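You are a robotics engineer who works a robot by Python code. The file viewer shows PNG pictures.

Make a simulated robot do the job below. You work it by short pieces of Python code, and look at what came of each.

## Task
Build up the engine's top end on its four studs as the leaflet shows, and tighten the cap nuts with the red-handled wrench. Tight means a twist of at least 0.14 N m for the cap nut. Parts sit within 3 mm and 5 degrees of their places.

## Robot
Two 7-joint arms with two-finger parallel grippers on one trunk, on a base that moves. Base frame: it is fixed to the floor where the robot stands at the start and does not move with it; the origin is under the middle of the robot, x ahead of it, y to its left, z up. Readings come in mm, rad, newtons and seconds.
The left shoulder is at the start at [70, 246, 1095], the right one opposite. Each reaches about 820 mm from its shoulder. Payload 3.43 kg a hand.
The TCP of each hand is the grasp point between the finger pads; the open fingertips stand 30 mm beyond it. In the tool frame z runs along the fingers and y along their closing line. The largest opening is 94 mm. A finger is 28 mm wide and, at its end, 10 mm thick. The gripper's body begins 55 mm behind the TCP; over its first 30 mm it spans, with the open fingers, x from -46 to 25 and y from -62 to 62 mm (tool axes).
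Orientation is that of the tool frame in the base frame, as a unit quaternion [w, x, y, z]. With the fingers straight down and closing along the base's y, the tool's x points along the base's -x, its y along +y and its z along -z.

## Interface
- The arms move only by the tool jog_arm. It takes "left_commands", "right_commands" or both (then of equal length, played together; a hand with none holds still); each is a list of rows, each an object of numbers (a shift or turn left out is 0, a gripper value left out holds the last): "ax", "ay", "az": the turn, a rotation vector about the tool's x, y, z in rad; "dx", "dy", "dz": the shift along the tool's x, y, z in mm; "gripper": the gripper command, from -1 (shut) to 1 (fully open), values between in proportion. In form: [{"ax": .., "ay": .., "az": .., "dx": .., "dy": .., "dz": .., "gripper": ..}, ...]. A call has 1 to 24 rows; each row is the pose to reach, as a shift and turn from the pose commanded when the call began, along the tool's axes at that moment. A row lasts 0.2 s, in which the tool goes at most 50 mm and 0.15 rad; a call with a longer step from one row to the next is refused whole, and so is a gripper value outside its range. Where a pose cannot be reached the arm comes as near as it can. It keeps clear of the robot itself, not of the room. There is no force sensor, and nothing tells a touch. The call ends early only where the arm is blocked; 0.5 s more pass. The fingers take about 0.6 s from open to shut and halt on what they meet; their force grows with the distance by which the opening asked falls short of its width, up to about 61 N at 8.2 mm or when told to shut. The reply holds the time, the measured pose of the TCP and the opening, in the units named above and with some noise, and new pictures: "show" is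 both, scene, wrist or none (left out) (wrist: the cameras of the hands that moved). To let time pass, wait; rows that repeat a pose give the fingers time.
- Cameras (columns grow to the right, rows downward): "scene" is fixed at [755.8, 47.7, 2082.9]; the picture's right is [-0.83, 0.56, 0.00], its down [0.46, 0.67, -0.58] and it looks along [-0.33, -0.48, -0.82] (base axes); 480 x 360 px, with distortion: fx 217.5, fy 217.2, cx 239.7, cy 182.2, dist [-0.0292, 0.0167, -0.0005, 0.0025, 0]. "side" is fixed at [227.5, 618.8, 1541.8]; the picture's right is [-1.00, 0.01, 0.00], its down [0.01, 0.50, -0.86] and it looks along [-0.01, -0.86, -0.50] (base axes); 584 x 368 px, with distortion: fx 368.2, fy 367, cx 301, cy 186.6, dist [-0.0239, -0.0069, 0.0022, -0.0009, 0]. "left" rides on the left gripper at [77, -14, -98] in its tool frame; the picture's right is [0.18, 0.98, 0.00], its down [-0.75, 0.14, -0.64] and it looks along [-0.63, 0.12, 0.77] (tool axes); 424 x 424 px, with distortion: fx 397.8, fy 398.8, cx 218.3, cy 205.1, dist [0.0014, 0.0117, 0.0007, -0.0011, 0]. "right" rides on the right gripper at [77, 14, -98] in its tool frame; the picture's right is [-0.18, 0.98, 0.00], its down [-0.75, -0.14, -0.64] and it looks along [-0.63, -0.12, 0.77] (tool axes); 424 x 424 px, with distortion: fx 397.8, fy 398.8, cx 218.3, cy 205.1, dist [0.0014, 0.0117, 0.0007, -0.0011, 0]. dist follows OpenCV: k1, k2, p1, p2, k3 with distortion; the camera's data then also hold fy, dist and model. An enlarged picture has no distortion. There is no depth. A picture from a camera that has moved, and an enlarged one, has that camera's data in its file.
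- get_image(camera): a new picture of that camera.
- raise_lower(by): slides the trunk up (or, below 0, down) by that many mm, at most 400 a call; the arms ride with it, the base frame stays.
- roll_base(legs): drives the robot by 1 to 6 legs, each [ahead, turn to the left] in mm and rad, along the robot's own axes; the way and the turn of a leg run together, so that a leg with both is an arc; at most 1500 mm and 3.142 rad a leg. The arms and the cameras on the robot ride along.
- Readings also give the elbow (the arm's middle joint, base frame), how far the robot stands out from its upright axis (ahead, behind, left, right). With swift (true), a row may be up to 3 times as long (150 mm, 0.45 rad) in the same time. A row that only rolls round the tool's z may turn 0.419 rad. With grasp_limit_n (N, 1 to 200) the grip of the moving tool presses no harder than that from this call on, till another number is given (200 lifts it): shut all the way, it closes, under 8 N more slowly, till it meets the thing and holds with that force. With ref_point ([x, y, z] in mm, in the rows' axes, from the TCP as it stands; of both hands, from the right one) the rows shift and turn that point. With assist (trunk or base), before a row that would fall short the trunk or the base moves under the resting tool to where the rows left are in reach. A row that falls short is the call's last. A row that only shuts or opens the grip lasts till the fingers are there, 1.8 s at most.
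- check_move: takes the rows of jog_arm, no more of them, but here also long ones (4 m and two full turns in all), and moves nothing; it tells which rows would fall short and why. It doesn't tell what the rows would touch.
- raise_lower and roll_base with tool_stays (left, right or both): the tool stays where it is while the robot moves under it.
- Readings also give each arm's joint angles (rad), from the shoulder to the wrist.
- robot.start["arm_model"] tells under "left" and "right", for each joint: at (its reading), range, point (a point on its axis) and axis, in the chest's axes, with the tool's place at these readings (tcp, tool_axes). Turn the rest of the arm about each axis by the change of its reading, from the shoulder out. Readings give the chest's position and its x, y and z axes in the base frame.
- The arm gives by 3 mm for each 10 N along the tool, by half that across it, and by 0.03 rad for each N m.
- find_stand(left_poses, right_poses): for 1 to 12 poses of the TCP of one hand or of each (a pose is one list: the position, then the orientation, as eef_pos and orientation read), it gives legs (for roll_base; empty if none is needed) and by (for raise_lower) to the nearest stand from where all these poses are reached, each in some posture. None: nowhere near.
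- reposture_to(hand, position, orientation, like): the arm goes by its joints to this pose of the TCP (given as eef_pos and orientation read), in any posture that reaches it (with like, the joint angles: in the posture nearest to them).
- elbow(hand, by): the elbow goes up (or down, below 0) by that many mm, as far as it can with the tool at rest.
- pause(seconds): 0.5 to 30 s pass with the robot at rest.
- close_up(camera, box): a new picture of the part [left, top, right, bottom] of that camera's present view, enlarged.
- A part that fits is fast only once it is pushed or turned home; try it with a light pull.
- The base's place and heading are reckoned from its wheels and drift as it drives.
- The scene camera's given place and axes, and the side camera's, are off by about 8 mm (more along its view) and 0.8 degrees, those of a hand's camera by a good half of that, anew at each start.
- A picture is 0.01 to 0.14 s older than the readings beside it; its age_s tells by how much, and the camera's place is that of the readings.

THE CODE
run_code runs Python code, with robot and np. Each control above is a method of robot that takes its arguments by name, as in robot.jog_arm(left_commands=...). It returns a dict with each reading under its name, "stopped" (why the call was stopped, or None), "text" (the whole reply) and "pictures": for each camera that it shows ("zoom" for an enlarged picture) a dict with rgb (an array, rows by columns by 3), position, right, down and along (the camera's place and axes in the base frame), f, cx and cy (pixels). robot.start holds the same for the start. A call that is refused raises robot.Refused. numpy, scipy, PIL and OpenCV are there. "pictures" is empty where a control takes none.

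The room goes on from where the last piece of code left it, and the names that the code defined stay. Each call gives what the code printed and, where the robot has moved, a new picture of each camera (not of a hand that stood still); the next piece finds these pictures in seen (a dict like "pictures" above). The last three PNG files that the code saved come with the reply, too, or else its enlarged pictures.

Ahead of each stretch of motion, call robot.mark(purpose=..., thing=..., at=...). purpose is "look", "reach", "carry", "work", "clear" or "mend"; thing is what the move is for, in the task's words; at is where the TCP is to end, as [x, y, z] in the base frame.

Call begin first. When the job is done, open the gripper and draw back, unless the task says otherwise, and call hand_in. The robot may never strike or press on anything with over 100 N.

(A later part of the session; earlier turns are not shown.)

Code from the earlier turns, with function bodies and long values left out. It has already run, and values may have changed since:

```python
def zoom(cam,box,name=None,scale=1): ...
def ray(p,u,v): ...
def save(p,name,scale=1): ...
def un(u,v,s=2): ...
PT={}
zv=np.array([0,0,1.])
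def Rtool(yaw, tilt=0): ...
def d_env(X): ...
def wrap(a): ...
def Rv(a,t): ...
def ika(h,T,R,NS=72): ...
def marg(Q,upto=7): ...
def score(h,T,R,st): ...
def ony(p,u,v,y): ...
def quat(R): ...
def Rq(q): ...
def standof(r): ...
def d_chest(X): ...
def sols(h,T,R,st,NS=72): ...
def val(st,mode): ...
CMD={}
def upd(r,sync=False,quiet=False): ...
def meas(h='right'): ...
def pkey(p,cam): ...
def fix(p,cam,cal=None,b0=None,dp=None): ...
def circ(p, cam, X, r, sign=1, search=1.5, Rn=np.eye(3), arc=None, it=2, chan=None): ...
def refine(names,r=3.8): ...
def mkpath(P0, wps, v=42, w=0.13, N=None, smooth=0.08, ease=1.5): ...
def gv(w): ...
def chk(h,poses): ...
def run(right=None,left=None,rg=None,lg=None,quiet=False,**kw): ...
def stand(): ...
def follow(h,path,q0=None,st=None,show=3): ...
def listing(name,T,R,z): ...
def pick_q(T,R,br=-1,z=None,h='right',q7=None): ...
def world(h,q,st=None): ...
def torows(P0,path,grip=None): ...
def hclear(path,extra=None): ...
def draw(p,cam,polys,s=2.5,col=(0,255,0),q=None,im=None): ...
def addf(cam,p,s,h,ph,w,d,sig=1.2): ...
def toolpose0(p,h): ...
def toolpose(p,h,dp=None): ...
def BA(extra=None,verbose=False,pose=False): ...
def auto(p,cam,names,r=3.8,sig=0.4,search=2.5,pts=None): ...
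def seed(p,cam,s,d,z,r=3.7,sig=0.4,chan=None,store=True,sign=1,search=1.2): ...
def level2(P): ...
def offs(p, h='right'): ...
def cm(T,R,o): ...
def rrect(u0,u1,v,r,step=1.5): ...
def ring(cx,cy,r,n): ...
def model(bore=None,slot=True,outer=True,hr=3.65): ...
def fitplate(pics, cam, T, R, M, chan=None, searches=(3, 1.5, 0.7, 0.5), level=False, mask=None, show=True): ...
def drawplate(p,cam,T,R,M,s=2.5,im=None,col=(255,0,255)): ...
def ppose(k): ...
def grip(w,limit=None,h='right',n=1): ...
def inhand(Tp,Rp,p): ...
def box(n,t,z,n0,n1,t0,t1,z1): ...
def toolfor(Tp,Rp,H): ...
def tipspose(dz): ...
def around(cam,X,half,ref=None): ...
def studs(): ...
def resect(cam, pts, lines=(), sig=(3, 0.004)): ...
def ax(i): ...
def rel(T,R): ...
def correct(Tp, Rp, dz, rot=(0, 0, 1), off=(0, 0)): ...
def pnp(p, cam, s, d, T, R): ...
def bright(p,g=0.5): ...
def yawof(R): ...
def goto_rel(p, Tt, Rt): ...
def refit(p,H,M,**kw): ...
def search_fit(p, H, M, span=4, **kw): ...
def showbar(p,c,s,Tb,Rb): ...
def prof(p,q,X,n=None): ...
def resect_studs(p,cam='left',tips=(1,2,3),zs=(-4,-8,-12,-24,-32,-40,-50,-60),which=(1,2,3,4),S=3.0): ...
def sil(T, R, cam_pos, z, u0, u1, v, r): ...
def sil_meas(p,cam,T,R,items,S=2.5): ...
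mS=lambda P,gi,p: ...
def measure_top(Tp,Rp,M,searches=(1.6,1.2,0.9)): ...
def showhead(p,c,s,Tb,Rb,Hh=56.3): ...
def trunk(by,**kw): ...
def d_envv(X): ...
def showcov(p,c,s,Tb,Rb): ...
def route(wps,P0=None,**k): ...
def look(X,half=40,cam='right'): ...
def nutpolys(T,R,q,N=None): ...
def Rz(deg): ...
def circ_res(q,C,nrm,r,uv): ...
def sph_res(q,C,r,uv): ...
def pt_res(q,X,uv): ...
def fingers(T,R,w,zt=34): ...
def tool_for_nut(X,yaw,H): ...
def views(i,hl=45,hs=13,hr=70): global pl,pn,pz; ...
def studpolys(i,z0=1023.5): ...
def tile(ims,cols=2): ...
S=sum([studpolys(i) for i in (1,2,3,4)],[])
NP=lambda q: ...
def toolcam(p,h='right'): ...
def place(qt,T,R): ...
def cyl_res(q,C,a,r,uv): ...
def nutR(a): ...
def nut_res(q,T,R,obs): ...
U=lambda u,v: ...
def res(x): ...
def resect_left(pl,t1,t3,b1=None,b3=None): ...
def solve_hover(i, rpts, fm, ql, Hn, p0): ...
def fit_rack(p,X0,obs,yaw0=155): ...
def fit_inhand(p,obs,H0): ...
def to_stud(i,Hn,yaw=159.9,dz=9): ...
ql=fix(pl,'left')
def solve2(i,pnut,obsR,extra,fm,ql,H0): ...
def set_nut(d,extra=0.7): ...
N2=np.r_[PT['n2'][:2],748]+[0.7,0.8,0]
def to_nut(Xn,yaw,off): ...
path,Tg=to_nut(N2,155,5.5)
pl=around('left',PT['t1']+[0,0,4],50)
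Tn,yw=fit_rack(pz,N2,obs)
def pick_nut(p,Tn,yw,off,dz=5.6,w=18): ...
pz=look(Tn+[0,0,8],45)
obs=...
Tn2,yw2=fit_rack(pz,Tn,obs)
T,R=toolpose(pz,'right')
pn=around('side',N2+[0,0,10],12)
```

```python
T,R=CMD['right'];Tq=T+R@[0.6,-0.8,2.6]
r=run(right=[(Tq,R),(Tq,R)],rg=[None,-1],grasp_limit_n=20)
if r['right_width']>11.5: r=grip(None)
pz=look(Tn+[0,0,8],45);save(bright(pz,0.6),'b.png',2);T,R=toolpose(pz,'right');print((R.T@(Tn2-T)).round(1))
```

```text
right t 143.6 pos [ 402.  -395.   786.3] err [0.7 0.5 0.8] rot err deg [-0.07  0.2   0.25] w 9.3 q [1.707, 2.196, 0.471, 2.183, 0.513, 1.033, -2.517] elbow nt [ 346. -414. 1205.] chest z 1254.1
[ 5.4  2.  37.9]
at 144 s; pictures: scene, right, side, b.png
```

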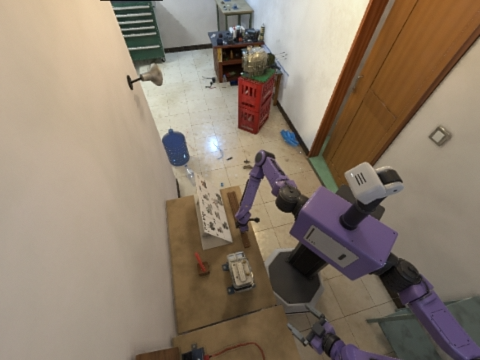

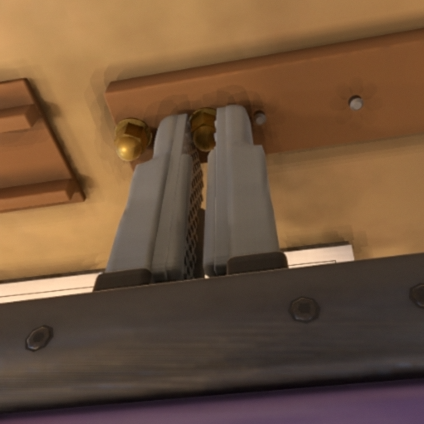

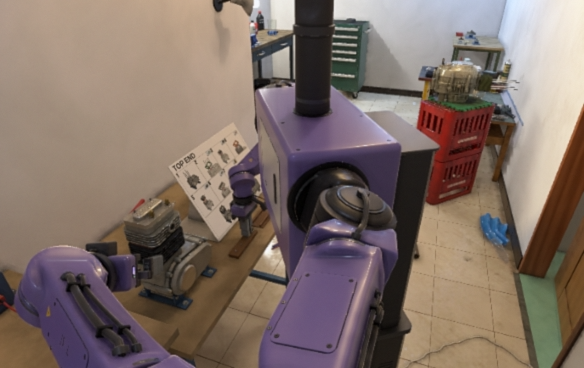

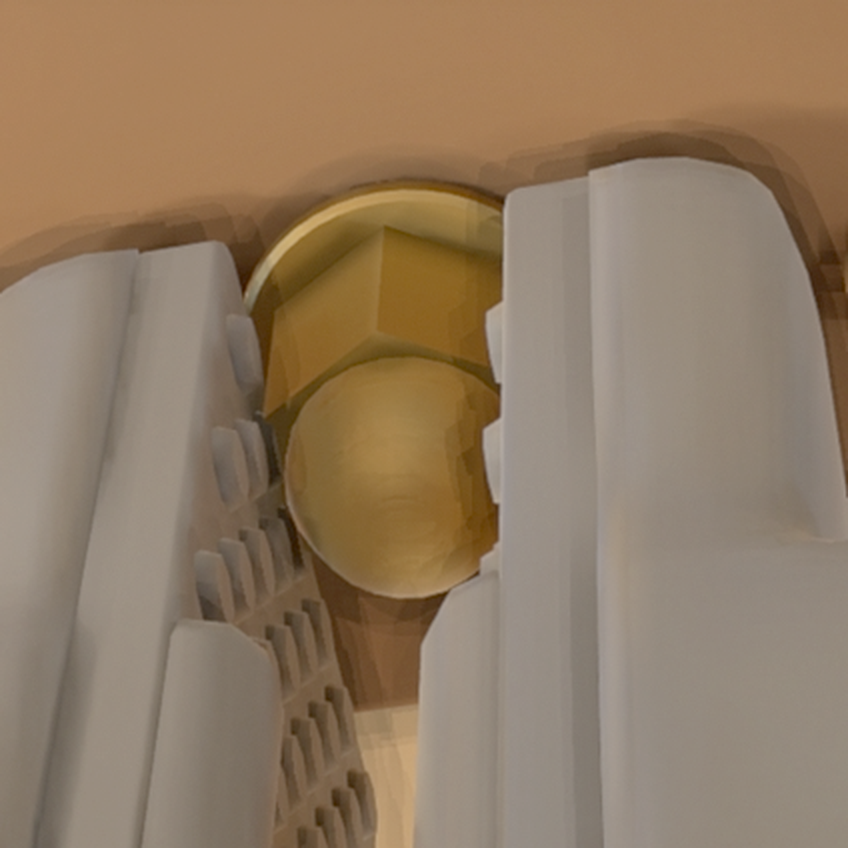

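```python
obs=[(('c',0,1),un(376,333)),(('c',0,0),un(385,226)),(('c',1,0),un(274,308)),(('c',1,1),un(264,420))]+[('fb',un(*x)) for x in[(410,180),(310,212),(247,290)]]+[('d',un(*x)) for x in[(285,475),(410,598),(330,570),(400,357)]]
Hn=fit_inhand(pz,obs,np.array([5.5,0,38.5]))
path,Th=to_stud(2,Hn,dz=10)
```

```text
H [ 6.07  0.09 38.67] [ 0.  1. -0.] 1.0
17 [ 1. 35. 69. 78. 74. 72. 76. 84. 57. 29. 22. 34. 42. 43. 34. 16.  7.]
0 [ 1.66  2.22  0.52  2.22  0.52  1.05 -2.53] m 0.30 c 138 dq 0.05 elbow [ 341. -416. 1213.]
4 [ 1.56  2.26  1.09  2.36  0.79  1.46 -2.82] m 0.15 c 159 dq 0.13 elbow [ 337. -418. 1241.]
8 [ 1.59  2.    1.5   2.39  0.93  1.88 -2.77] m 0.12 c 188 dq 0.10 elbow [ 415. -409. 1250.]
12 [ 1.67  1.47  1.64  2.27  0.98  2.09 -2.46] m 0.24 c 181 dq 0.15 elbow [ 548. -332. 1262.]
16 [ 1.56  1.1   1.63  2.08  0.94  1.98 -2.22] m 0.43 c 182 dq 0.03 elbow [ 608. -244. 1254.]
every row is in reach
at 144 s; pictures: scene, side
```

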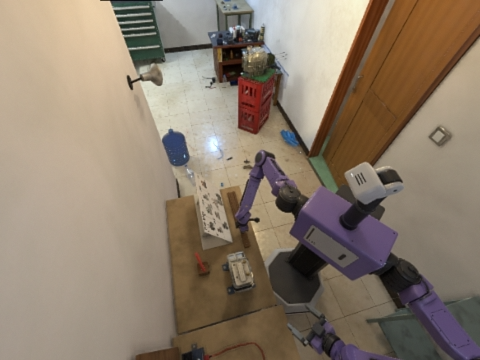

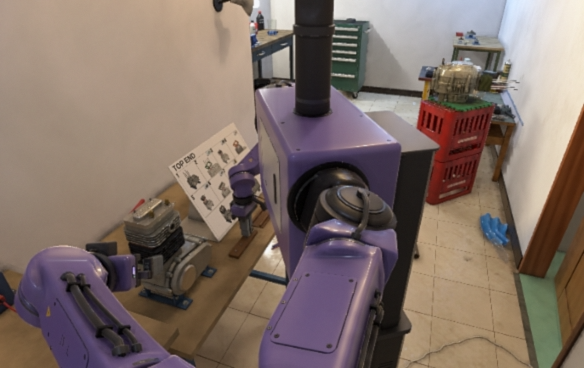

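```python
robot.mark(purpose='carry',thing='third cap nut',at=[float(x) for x in Th-[0,0,14]])
r=run(right=path)
pl=around('left',(PT['t1']+PT['t2'])/2+[0,0,6],45);save(bright(pl,0.7),'a.png',2)
pzn=around('right',PT['t2']+[0,0,6],32);pzo=around('right',PT['t4']+[0,0,0],32)
save(tile([draw(bright(pzo,0.6),'right',[],2),draw(bright(pzn,0.6),'right',[],2)]),'b.png')
pn=around('side',PT['t2']+[0,0,10],13);save(bright(pn,0.7),'c.png',1.5)
```

```text
right t 147.5 pos [ 631.6 -132.2 1081.4] err [0.8 2.  1.5] rot err deg [-0.07  0.25  0.06] w 9.4 q [1.611, 1.094, 1.58, 2.075, 0.969, 1.96, -2.217] elbow nt [ 608. -242. 1262.] chest z 1253.6
at 148 s; pictures: scene, right, side, a.png, b.png, c.png
```

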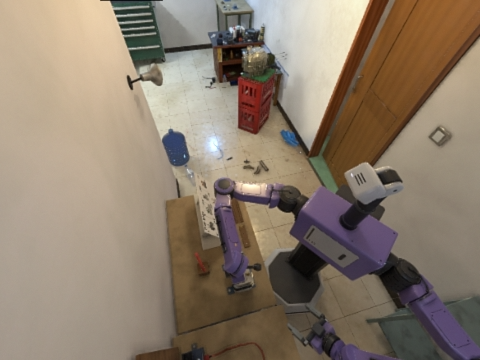

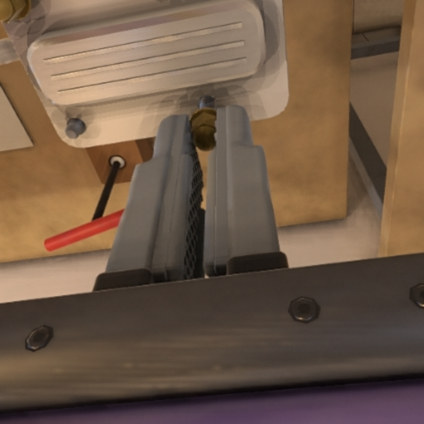

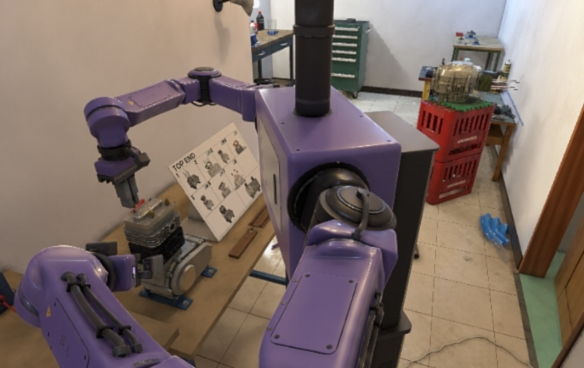

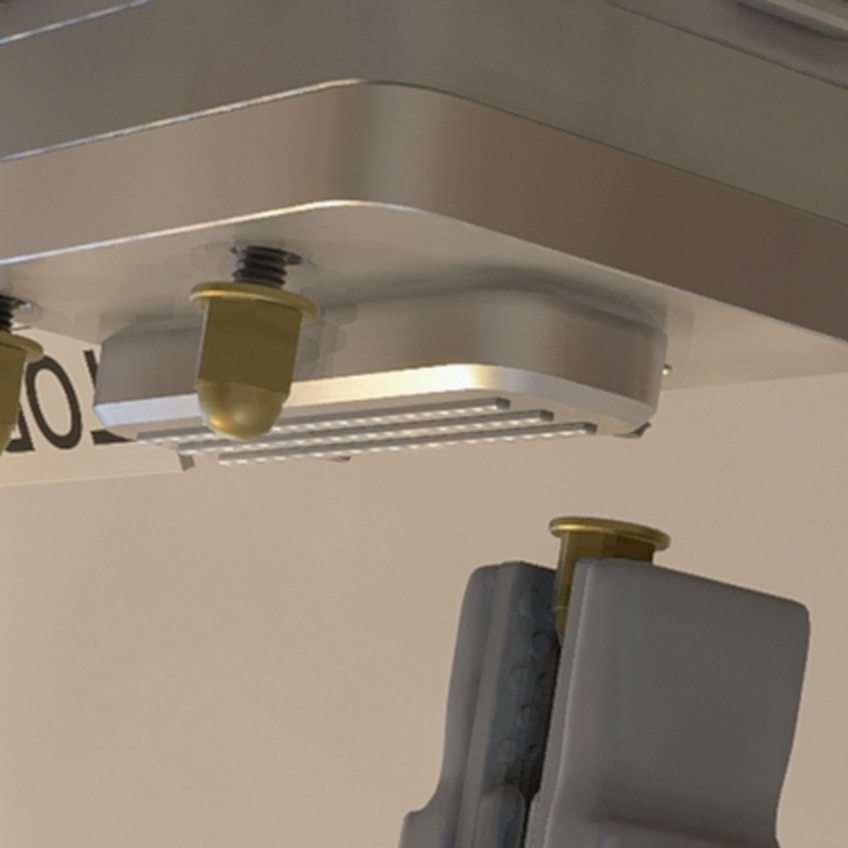

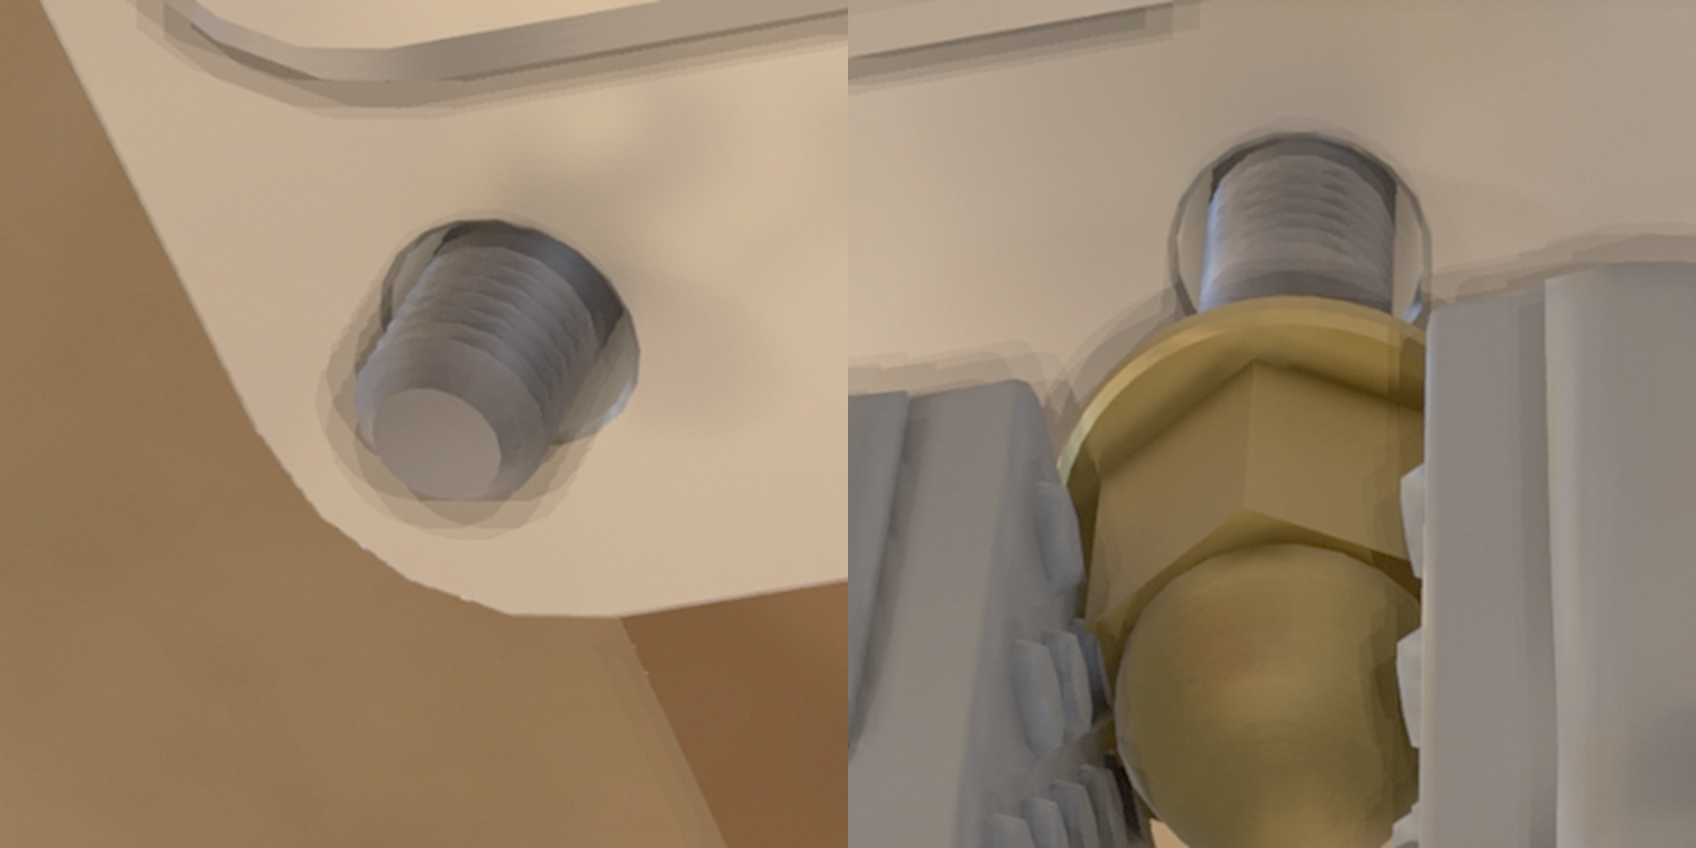

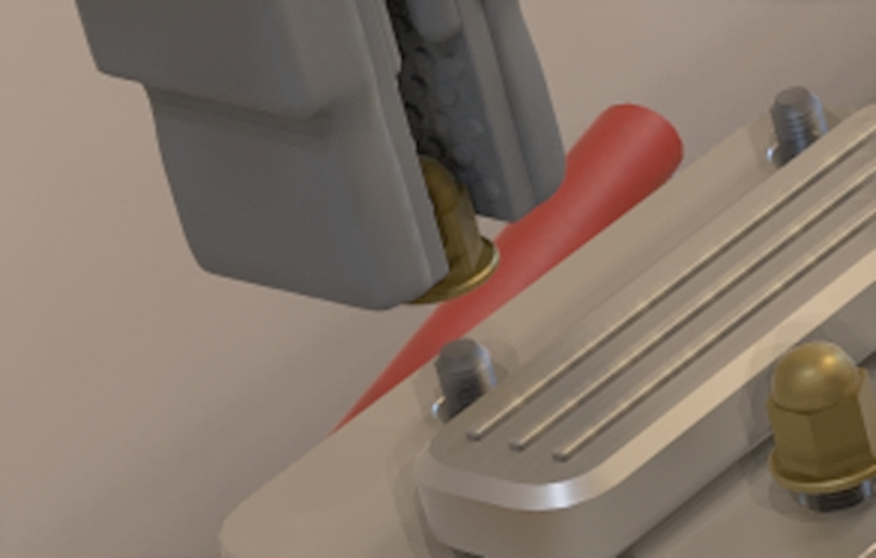

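```python
def z_on_axis(q,i,uv):
    t=PT['t%d'%i];o,d=ray(q,*uv);s=((t-o)[:2]@d[:2])/(d[:2]@d[:2]);X=o+s*d;return X[2],np.linalg.norm((X-t)[:2])
zf1,e=z_on_axis(ql,1,un(715,319));print(zf1,e)
F1=np.r_[PT['t1'][:2],zf1]
def side_pt(q,X,r):
    d=X-q['position'];s_=np.cross(zv,d);s_/=np.linalg.norm(s_);s_*=np.sign(s_@q['right']);return X+r*s_
ql0=fix(pl,'left')
resect('left',[(pl,F1,*un(255,302),0.5),(pl,side_pt(ql0,PT['t2']-[0,0,1],3),*un(650,427),0.7)],[(pl,*ax(1),*un(260,268),0.5)],sig=(2.5,0.002));ql=fix(pl,'left')
obsR=[(('c',0,1),U(1247,507)),(('c',0,0),U(1255,361)),(('c',1,0),U(1101,476)),(('c',1,1),U(1088,626))]+[('fb',U(*x)) for x in[(1300,296),(1200,311),(1100,388)]]+[('d',U(*x)) for x in[(1115,700),(1280,544),(1140,800)]]
d,Hn,T,R=solve2(2,pzn,obsR,[(pzn,'cyl',2,U(*x)) for x in[(1207,220),(1201,300),(1395,220),(1392,300)]]+[(pzo,'tip',4,un(437,443))],un(609.5,533),ql,Hn)
save(draw(bright(pn,0.7),'side',S+nutpolys(T+R@Hn,Rz(160),fix(pn,'side')),1.5),'c.png')
```

```text
1028.273238898549 0.06990161636883514
resect left [-2.03  2.15 -1.05] [-0.   -0.06 -0.01] res [-0.1 -0.7  0.2  1.5  0. ]
dp [-0.63 -0.28 -0.17] [0.01 0.   0.  ] H [ 6.    0.07 38.54] [0.07 0.51 0.4 ]
[-0.2  0.2 -0.1  0.3 -0.8  0.   0.4  0.1  0.2 -0.3  0.8 -0.   0.5  0.7 -0.4  0.  -1.2 -0.2 -0.1 -0.5 -0.2 -0.2 -0.1  0.  -0.1 -0.1 -0.   0.1 -0.4
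 -0.2 -0.1  0.1  0.   0.  -0.1 -0.2  0.1  0.1  0.3]
nut-stud u v z 0.48 0.05 10.9 axis [0.01  0.002 1.   ]
at 148 s; pictures: a.png, b.png, c.png
```

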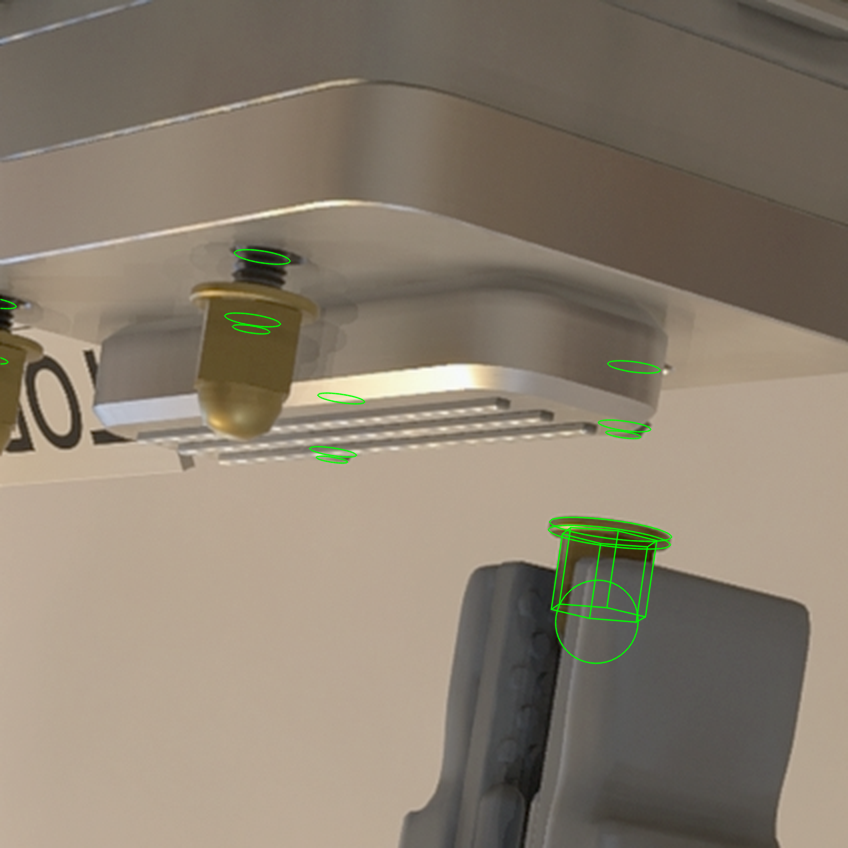

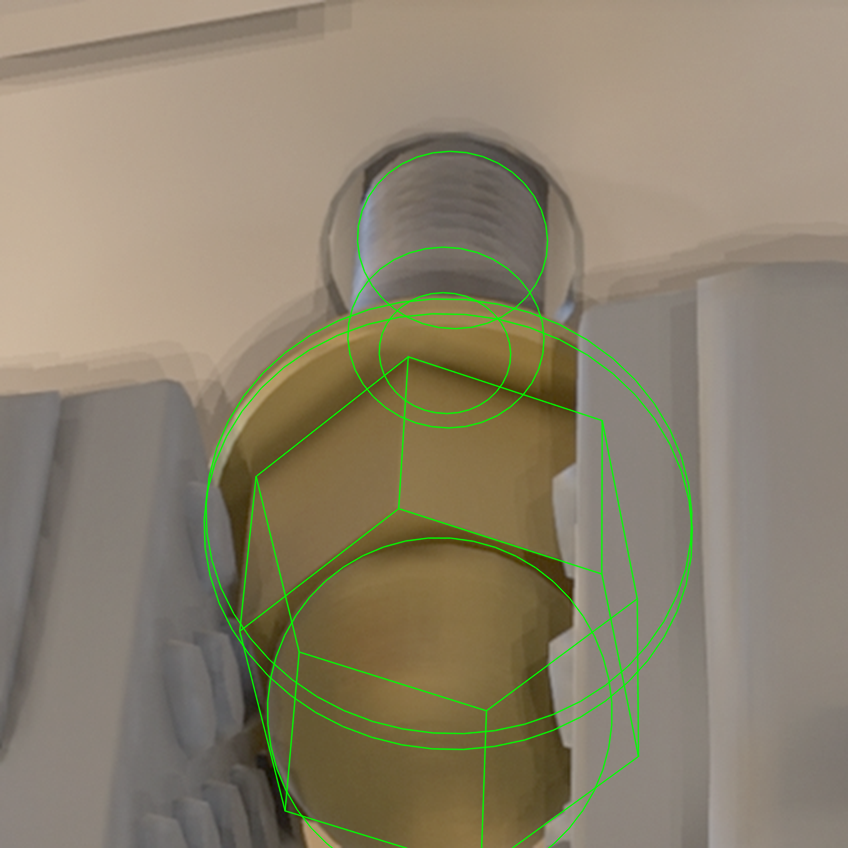

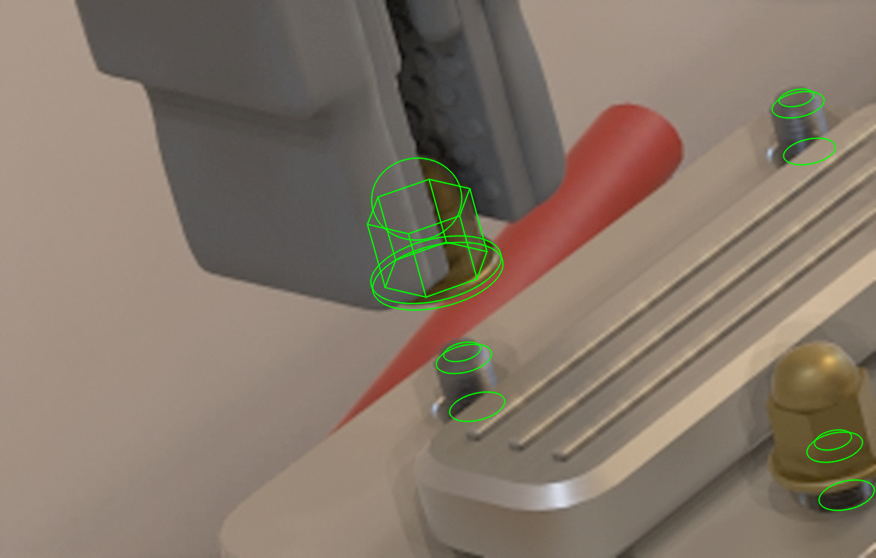

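```python
pwA=zoom('right',[35,145,155,265]);pwA_T=(T,R);save(bright(pwA,0.6),'a.png',2)
pwA2=zoom('right',[92,140,142,190])
r=set_nut(d,0.2)
pzn=around('right',PT['t2']+[0,0,0],32);save(tile([draw(bright(pwA2,0.6),'right',[],2),draw(bright(pzn,0.6),'right',[],2)]),'b.png')
pn=around('side',PT['t2']+[0,0,10],13);save(draw(bright(pn,0.7),'side',nutpolys(np.r_[PT['t2'][:2],1027.8],Rz(160),fix(pn,'side'))[:2],1.5),'c.png')
```

```text
right t 149.1 pos [ 630.9 -132.9 1066.3] err [0.2 1.6 1.4] rot err deg [-0.09  0.13  0.06] w 9.4 q [1.585, 1.098, 1.566, 2.075, 0.96, 1.918, -2.197] elbow nt [ 607. -242. 1256.] chest z 1252.8
at 149 s; pictures: scene, right, side, a.png, b.png, c.png
```

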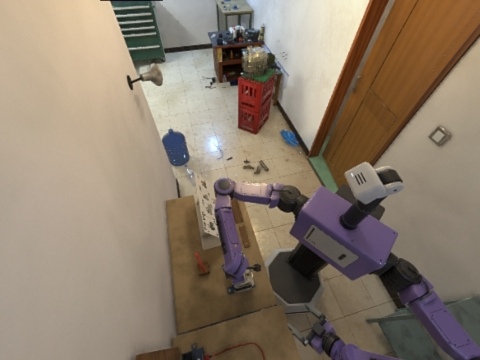

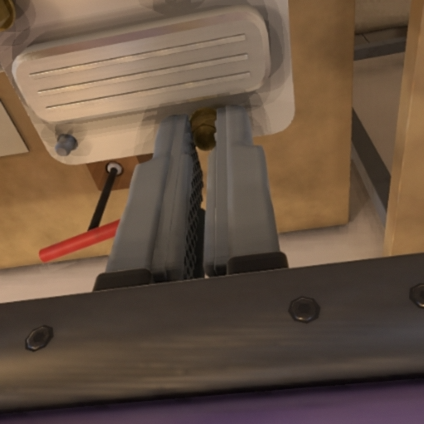

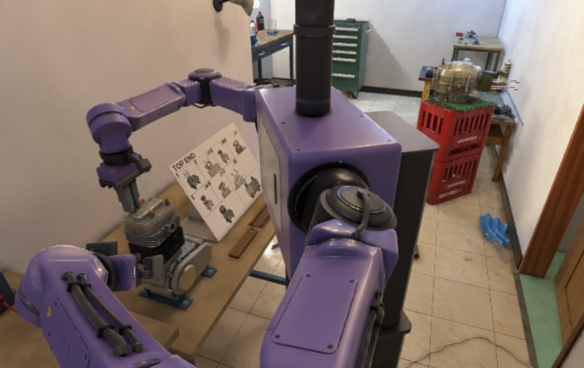

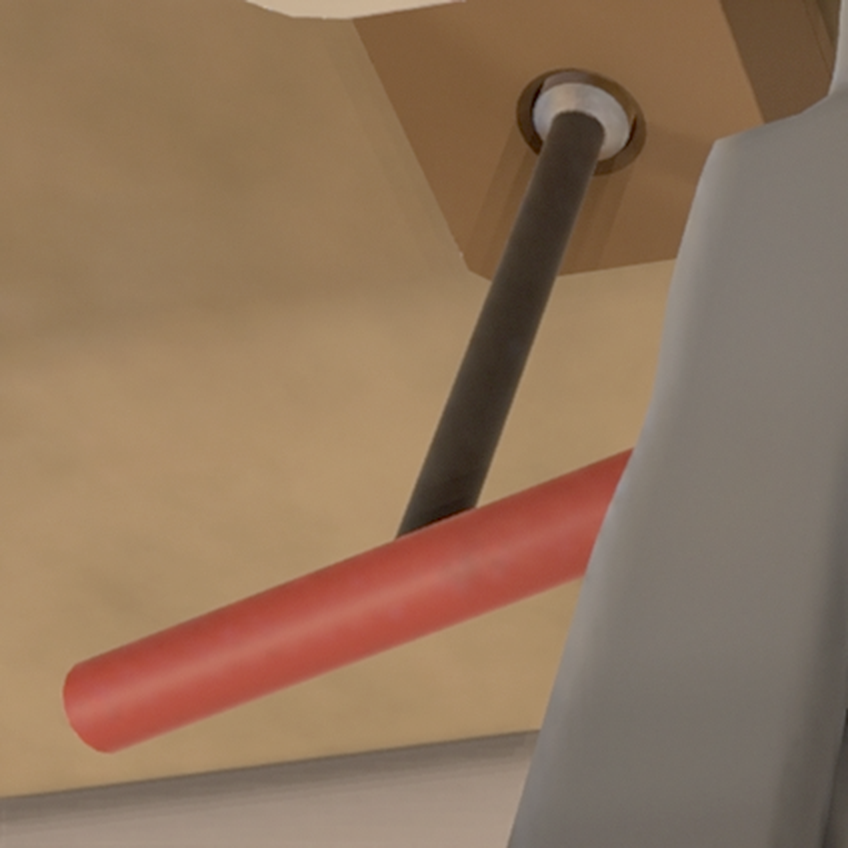

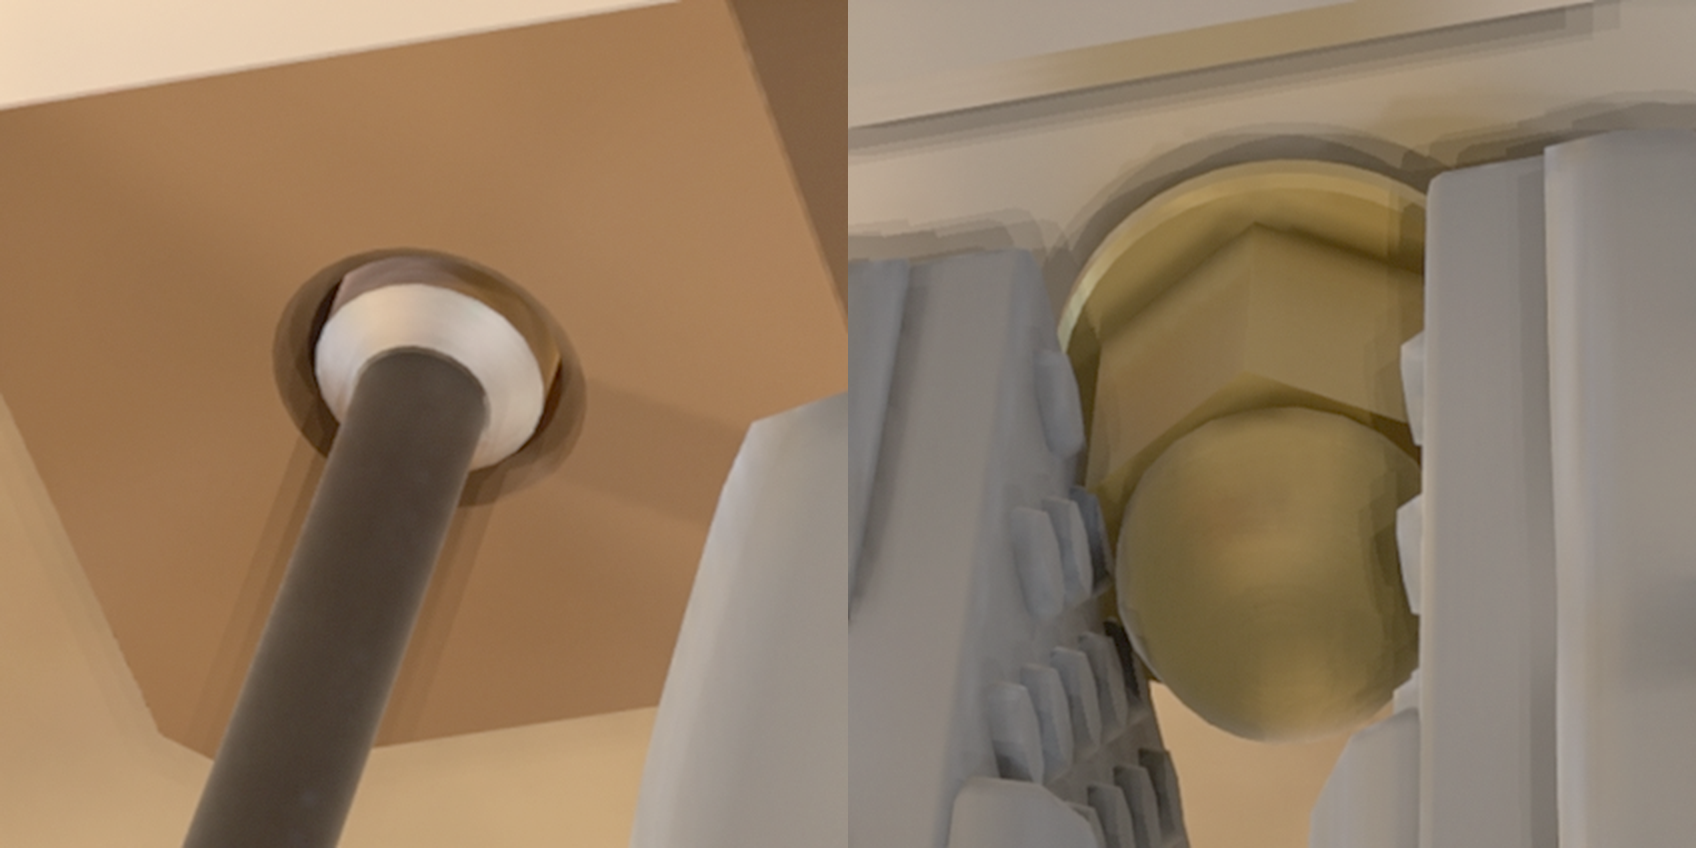

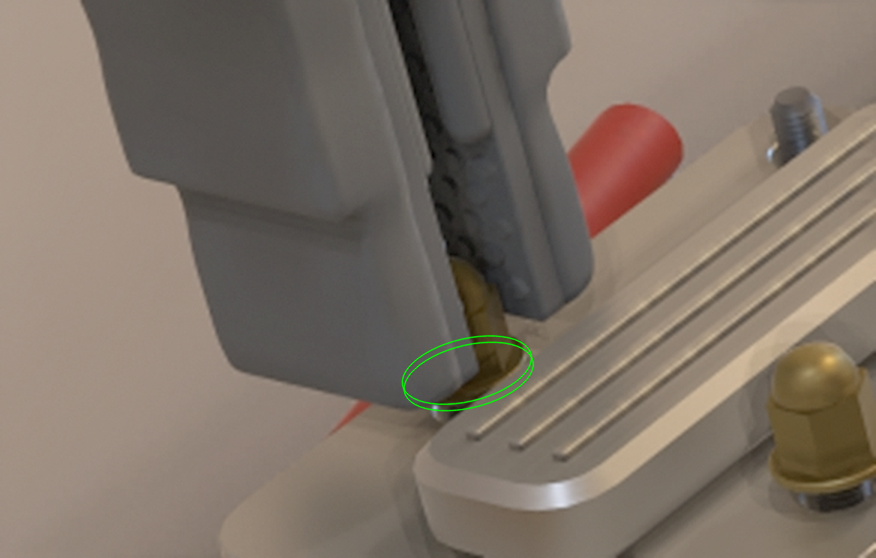

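```python
T,R=CMD['right']
robot.mark(purpose='clear',thing='third cap nut',at=[float(x) for x in T+[0,0,40]])
r=run(right=[(T+[0,0,1.0],R)]*2,rg=[gv(23)]*2)
N1=np.r_[PT['n1'][:2],748]+[0.7,1.0,0]
path,Tg=to_nut(N1,160,5.5)
pzn=around('right',PT['t2']+[0,0,0],40);save(bright(pzn,0.6),'b.png',1)
```

```text
right t 149.7 pos [ 631.9 -132.  1064.7] err [ 1.2  2.5 -1.2] rot err deg [-0.09  0.13  0.06] w 23.4 q [1.583, 1.094, 1.566, 2.079, 0.96, 1.916, -2.192] elbow nt [ 607. -242. 1253.] chest z 1252.5
17 [ 5. 30. 42. 44. 37. 26. 20. 49. 79. 85. 78. 77. 81. 84. 56. 23. 10.]
0 [ 1.62  1.1   1.56  2.08  0.98  1.94 -2.2 ] m 0.43 c 182 dq 0.04 elbow [ 607. -245. 1260.]
4 [ 1.99  1.56  1.31  2.3   0.98  2.08 -2.51] m 0.21 c 179 dq 0.21 elbow [ 528. -350. 1259.]
8 [ 1.74  2.09  1.35  2.39  0.83  1.93 -2.87] m 0.12 c 188 dq 0.15 elbow [ 390. -413. 1226.]
12 [ 1.36  2.29  1.17  2.36  0.9   1.27 -2.79] m 0.16 c 164 dq 0.12 elbow [ 332. -417. 1277.]
16 [ 1.47  2.2   0.68  2.21  0.65  0.93 -2.53] m 0.30 c 159 dq 0.06 elbow [ 346. -418. 1246.]
every row is in reach
[array([ 0. ,  0. , 11.7]), array([-3.4, -8.3, 37.1]), array([-17.5, -42.9,  49.2]), array([-32. , -78.7,  51.1])] 39.84306136810655
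at 150 s; pictures: scene, right, side, b.png
```

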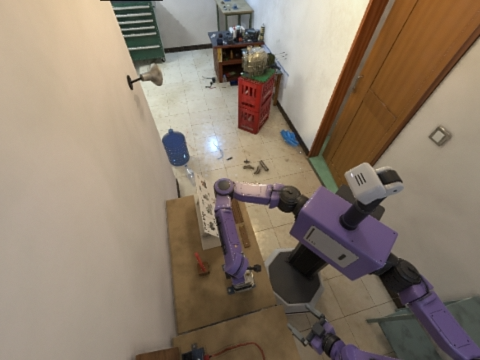

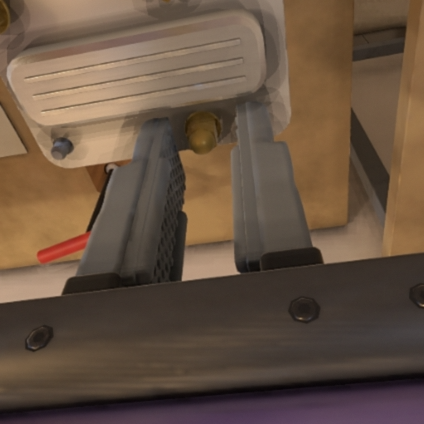

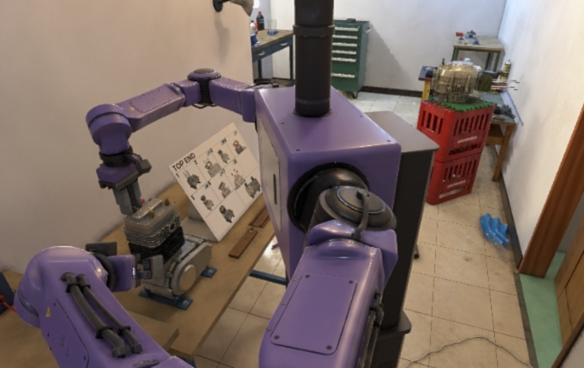

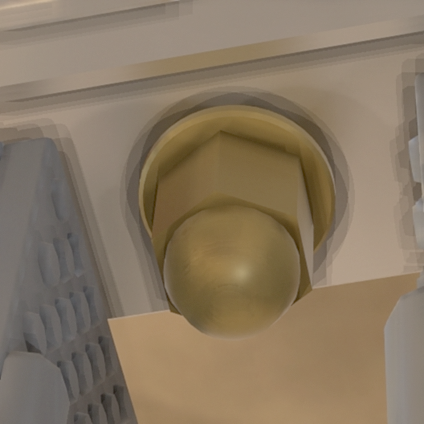

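```python
robot.mark(purpose='reach',thing='fourth cap nut',at=[float(x) for x in Tg])
r=run(right=path,rg=[gv(23)]*len(path))
pz=look(N1+[0,0,8],45);save(bright(pz,0.7),'a.png',2)
pn=around('side',(PT['t1']+PT['t4'])/2+[0,0,0],20);save(bright(pn,0.7),'b.png',1.5)
```

```text
right t 153.6 pos [ 390.9 -419.8  810.1] err [-0.   1.8  1.6] rot err deg [-0.11  0.02  0.08] w 23.4 q [1.517, 2.222, 0.646, 2.213, 0.623, 0.963, -2.555] elbow nt [ 339. -418. 1241.] chest z 1256.1
at 154 s; pictures: scene, right, side, a.png, b.png
```

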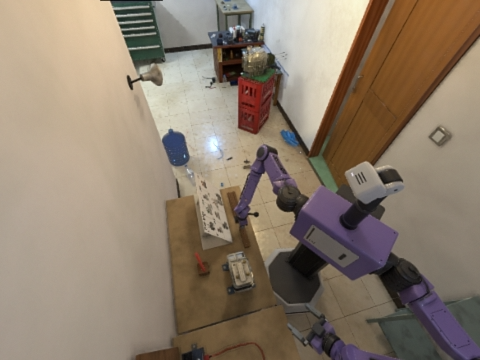

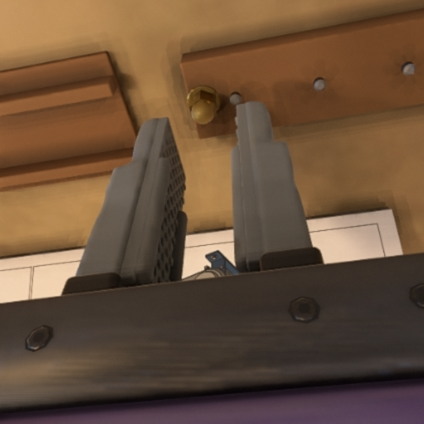

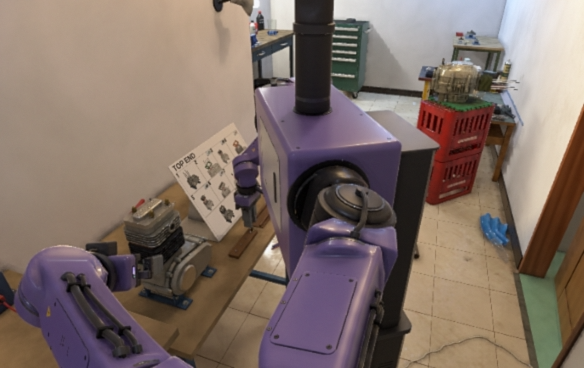

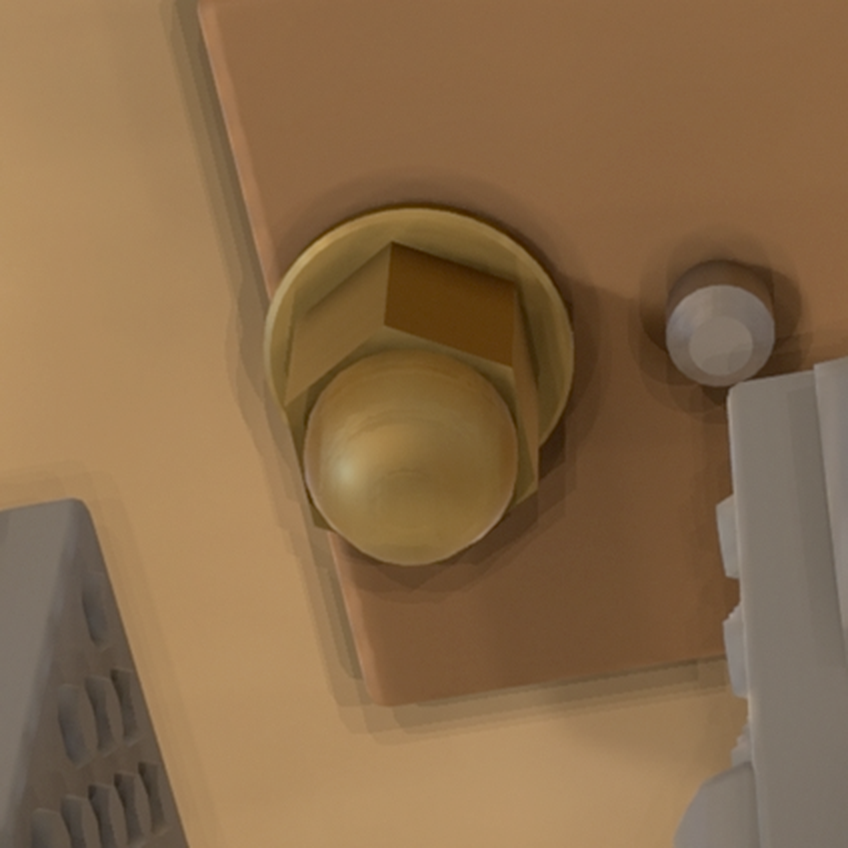

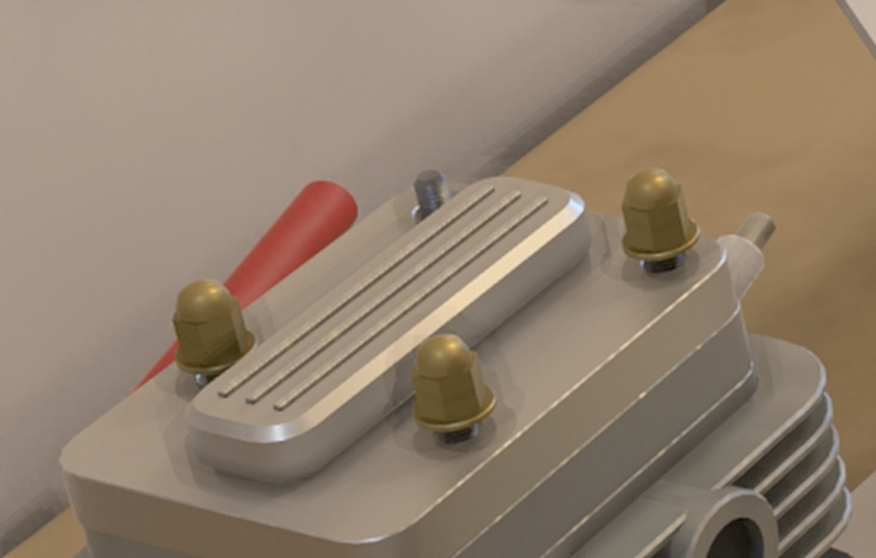

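```python
obs=[(('c',0,1),un(384,324)),(('c',0,0),un(392,240)),(('c',-1,1),un(512,366)),(('c',-1,0),un(515,283)),(('c',1,1),un(284,407)),(('c',-2,1),un(538,487)),(('c',2,1),un(314,526))]+[('fb',un(*x)) for x in[(420,203),(263,350),(575,345)]]+[('d',un(*x)) for x in[(304,458),(518,458),(411,565)]]
Tn,yw=fit_rack(pz,N1,obs);print(toolpose(pz,'right')[0],CMD['right'][0])
assert 150<yw<166
Rg=Rtool(yw);Tg=Tn+[0,0,5.6+34]-5.5*Rg[:,0];Tc,Rc=goto_rel(pz,Tg,Rg);print(Tc-CMD['right'][0])
path=mkpath(CMD['right'],[(Tc,Rc)],v=9,w=0.06)
r=run(right=path,rg=[gv(19)]*len(path))
pz=look(Tn+[0,0,8],45);T,R=toolpose(pz,'right');print('nut in tool',(R.T@(Tn-T)).round(1))
save(draw(bright(pz,0.7),'right',nutpolys(Tn,Rz(yw),fix(pz,'right')),2),'b.png')
```

```text
[ 385.83 -420.03  748.45  160.13] 1.2
[ 390.957 -419.198  811.127] [ 390.943 -421.564  808.5  ]
[  0.049  -2.697 -23.072]
right t 155.6 pos [ 392.3 -424.7  785.5] err [ 1.3 -0.4  0.1] rot err deg [ 0.03 -0.03 -0.16] w 19.9 q [1.583, 2.169, 0.548, 2.128, 0.628, 0.897, -2.524] elbow nt [ 351. -417. 1230.] chest z 1256.1
nut in tool [ 7.2  1.1 37.8]
at 156 s; pictures: scene, right, side, a.png, b.png
```

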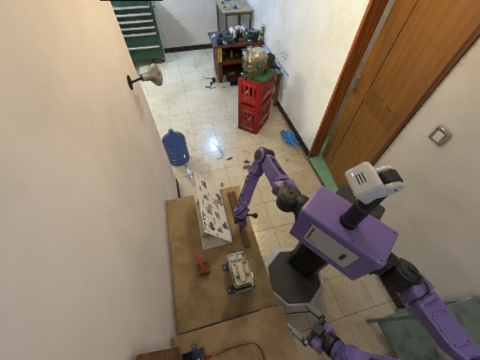

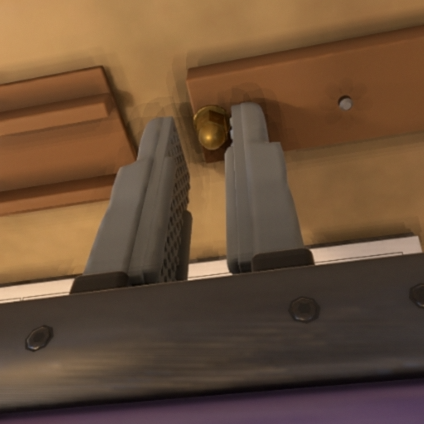

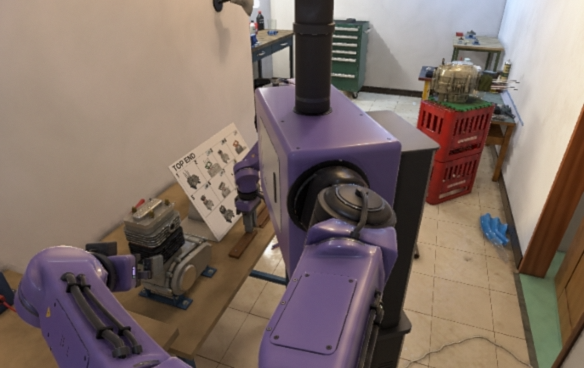

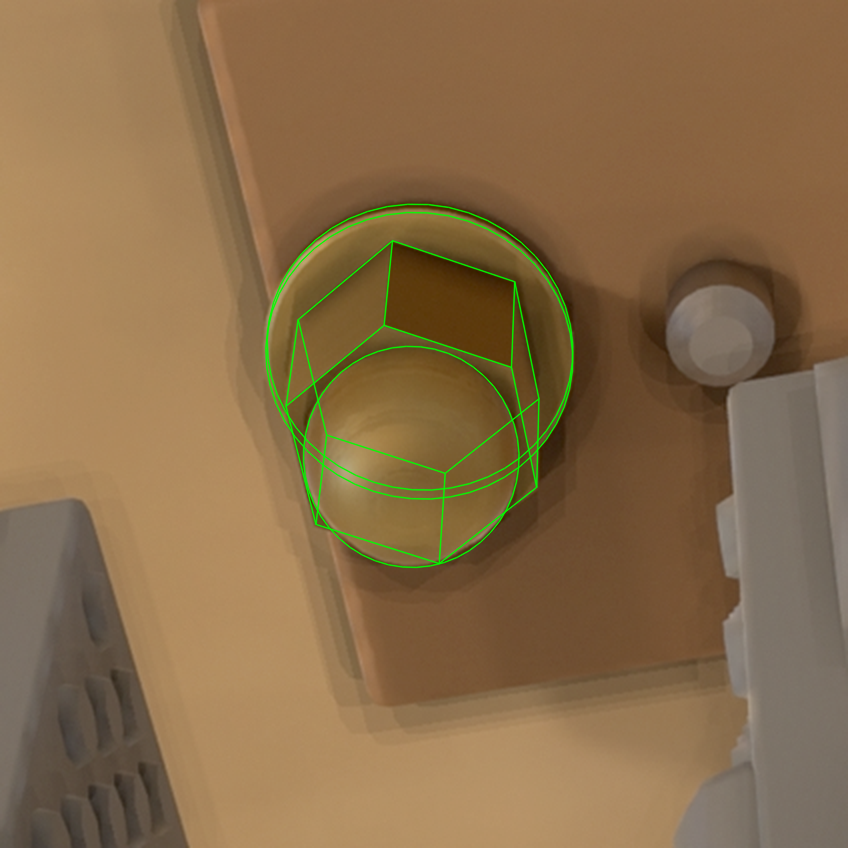

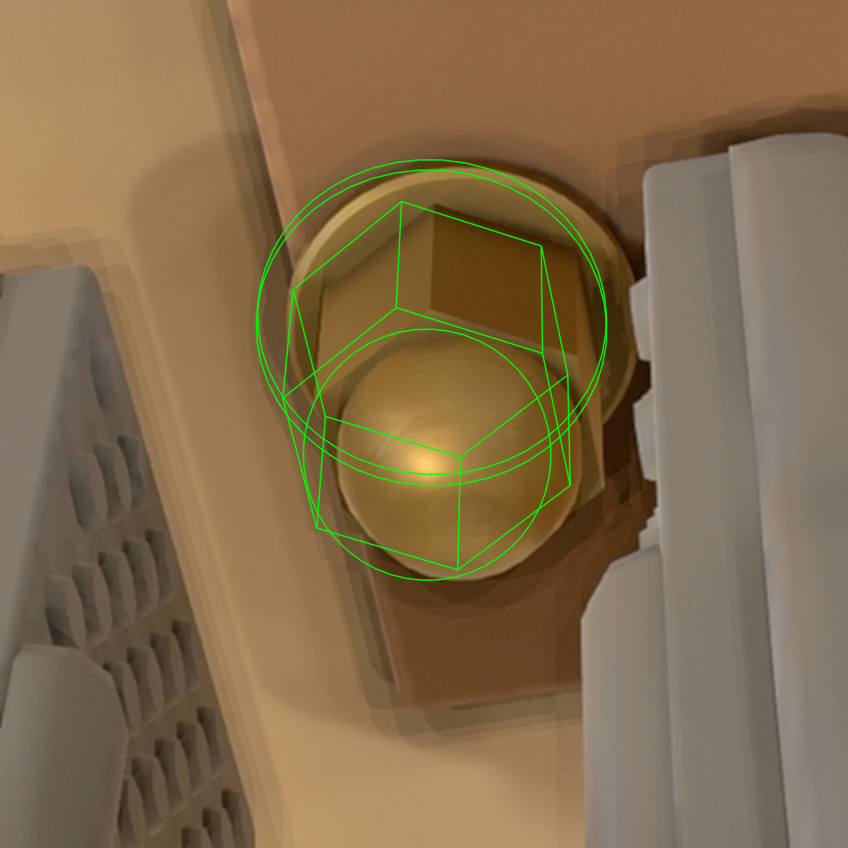

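```python
T,R=CMD['right'];Tq=T+R@[0.6,1.7,-0.4]
r=run(right=[(Tq,R),(Tq,R)],rg=[None,-1],grasp_limit_n=20)
if r['right_width']>11.5: r=grip(None)
pz=look(Tn+[0,0,8],45);save(bright(pz,0.6),'b.png',2);T,R=toolpose(pz,'right');print((R.T@(Tn-T)).round(1))
```

```text
right t 157.0 pos [ 392.6 -421.6  786.3] err [1.6 0.9 0.5] rot err deg [-0.2   0.01 -0.04] w 9.4 q [1.571, 2.178, 0.567, 2.147, 0.621, 0.915, -2.525] elbow nt [ 350. -418. 1226.] chest z 1252.5
[ 6.6 -0.1 38. ]
at 157 s; pictures: scene, right, side, b.png
```

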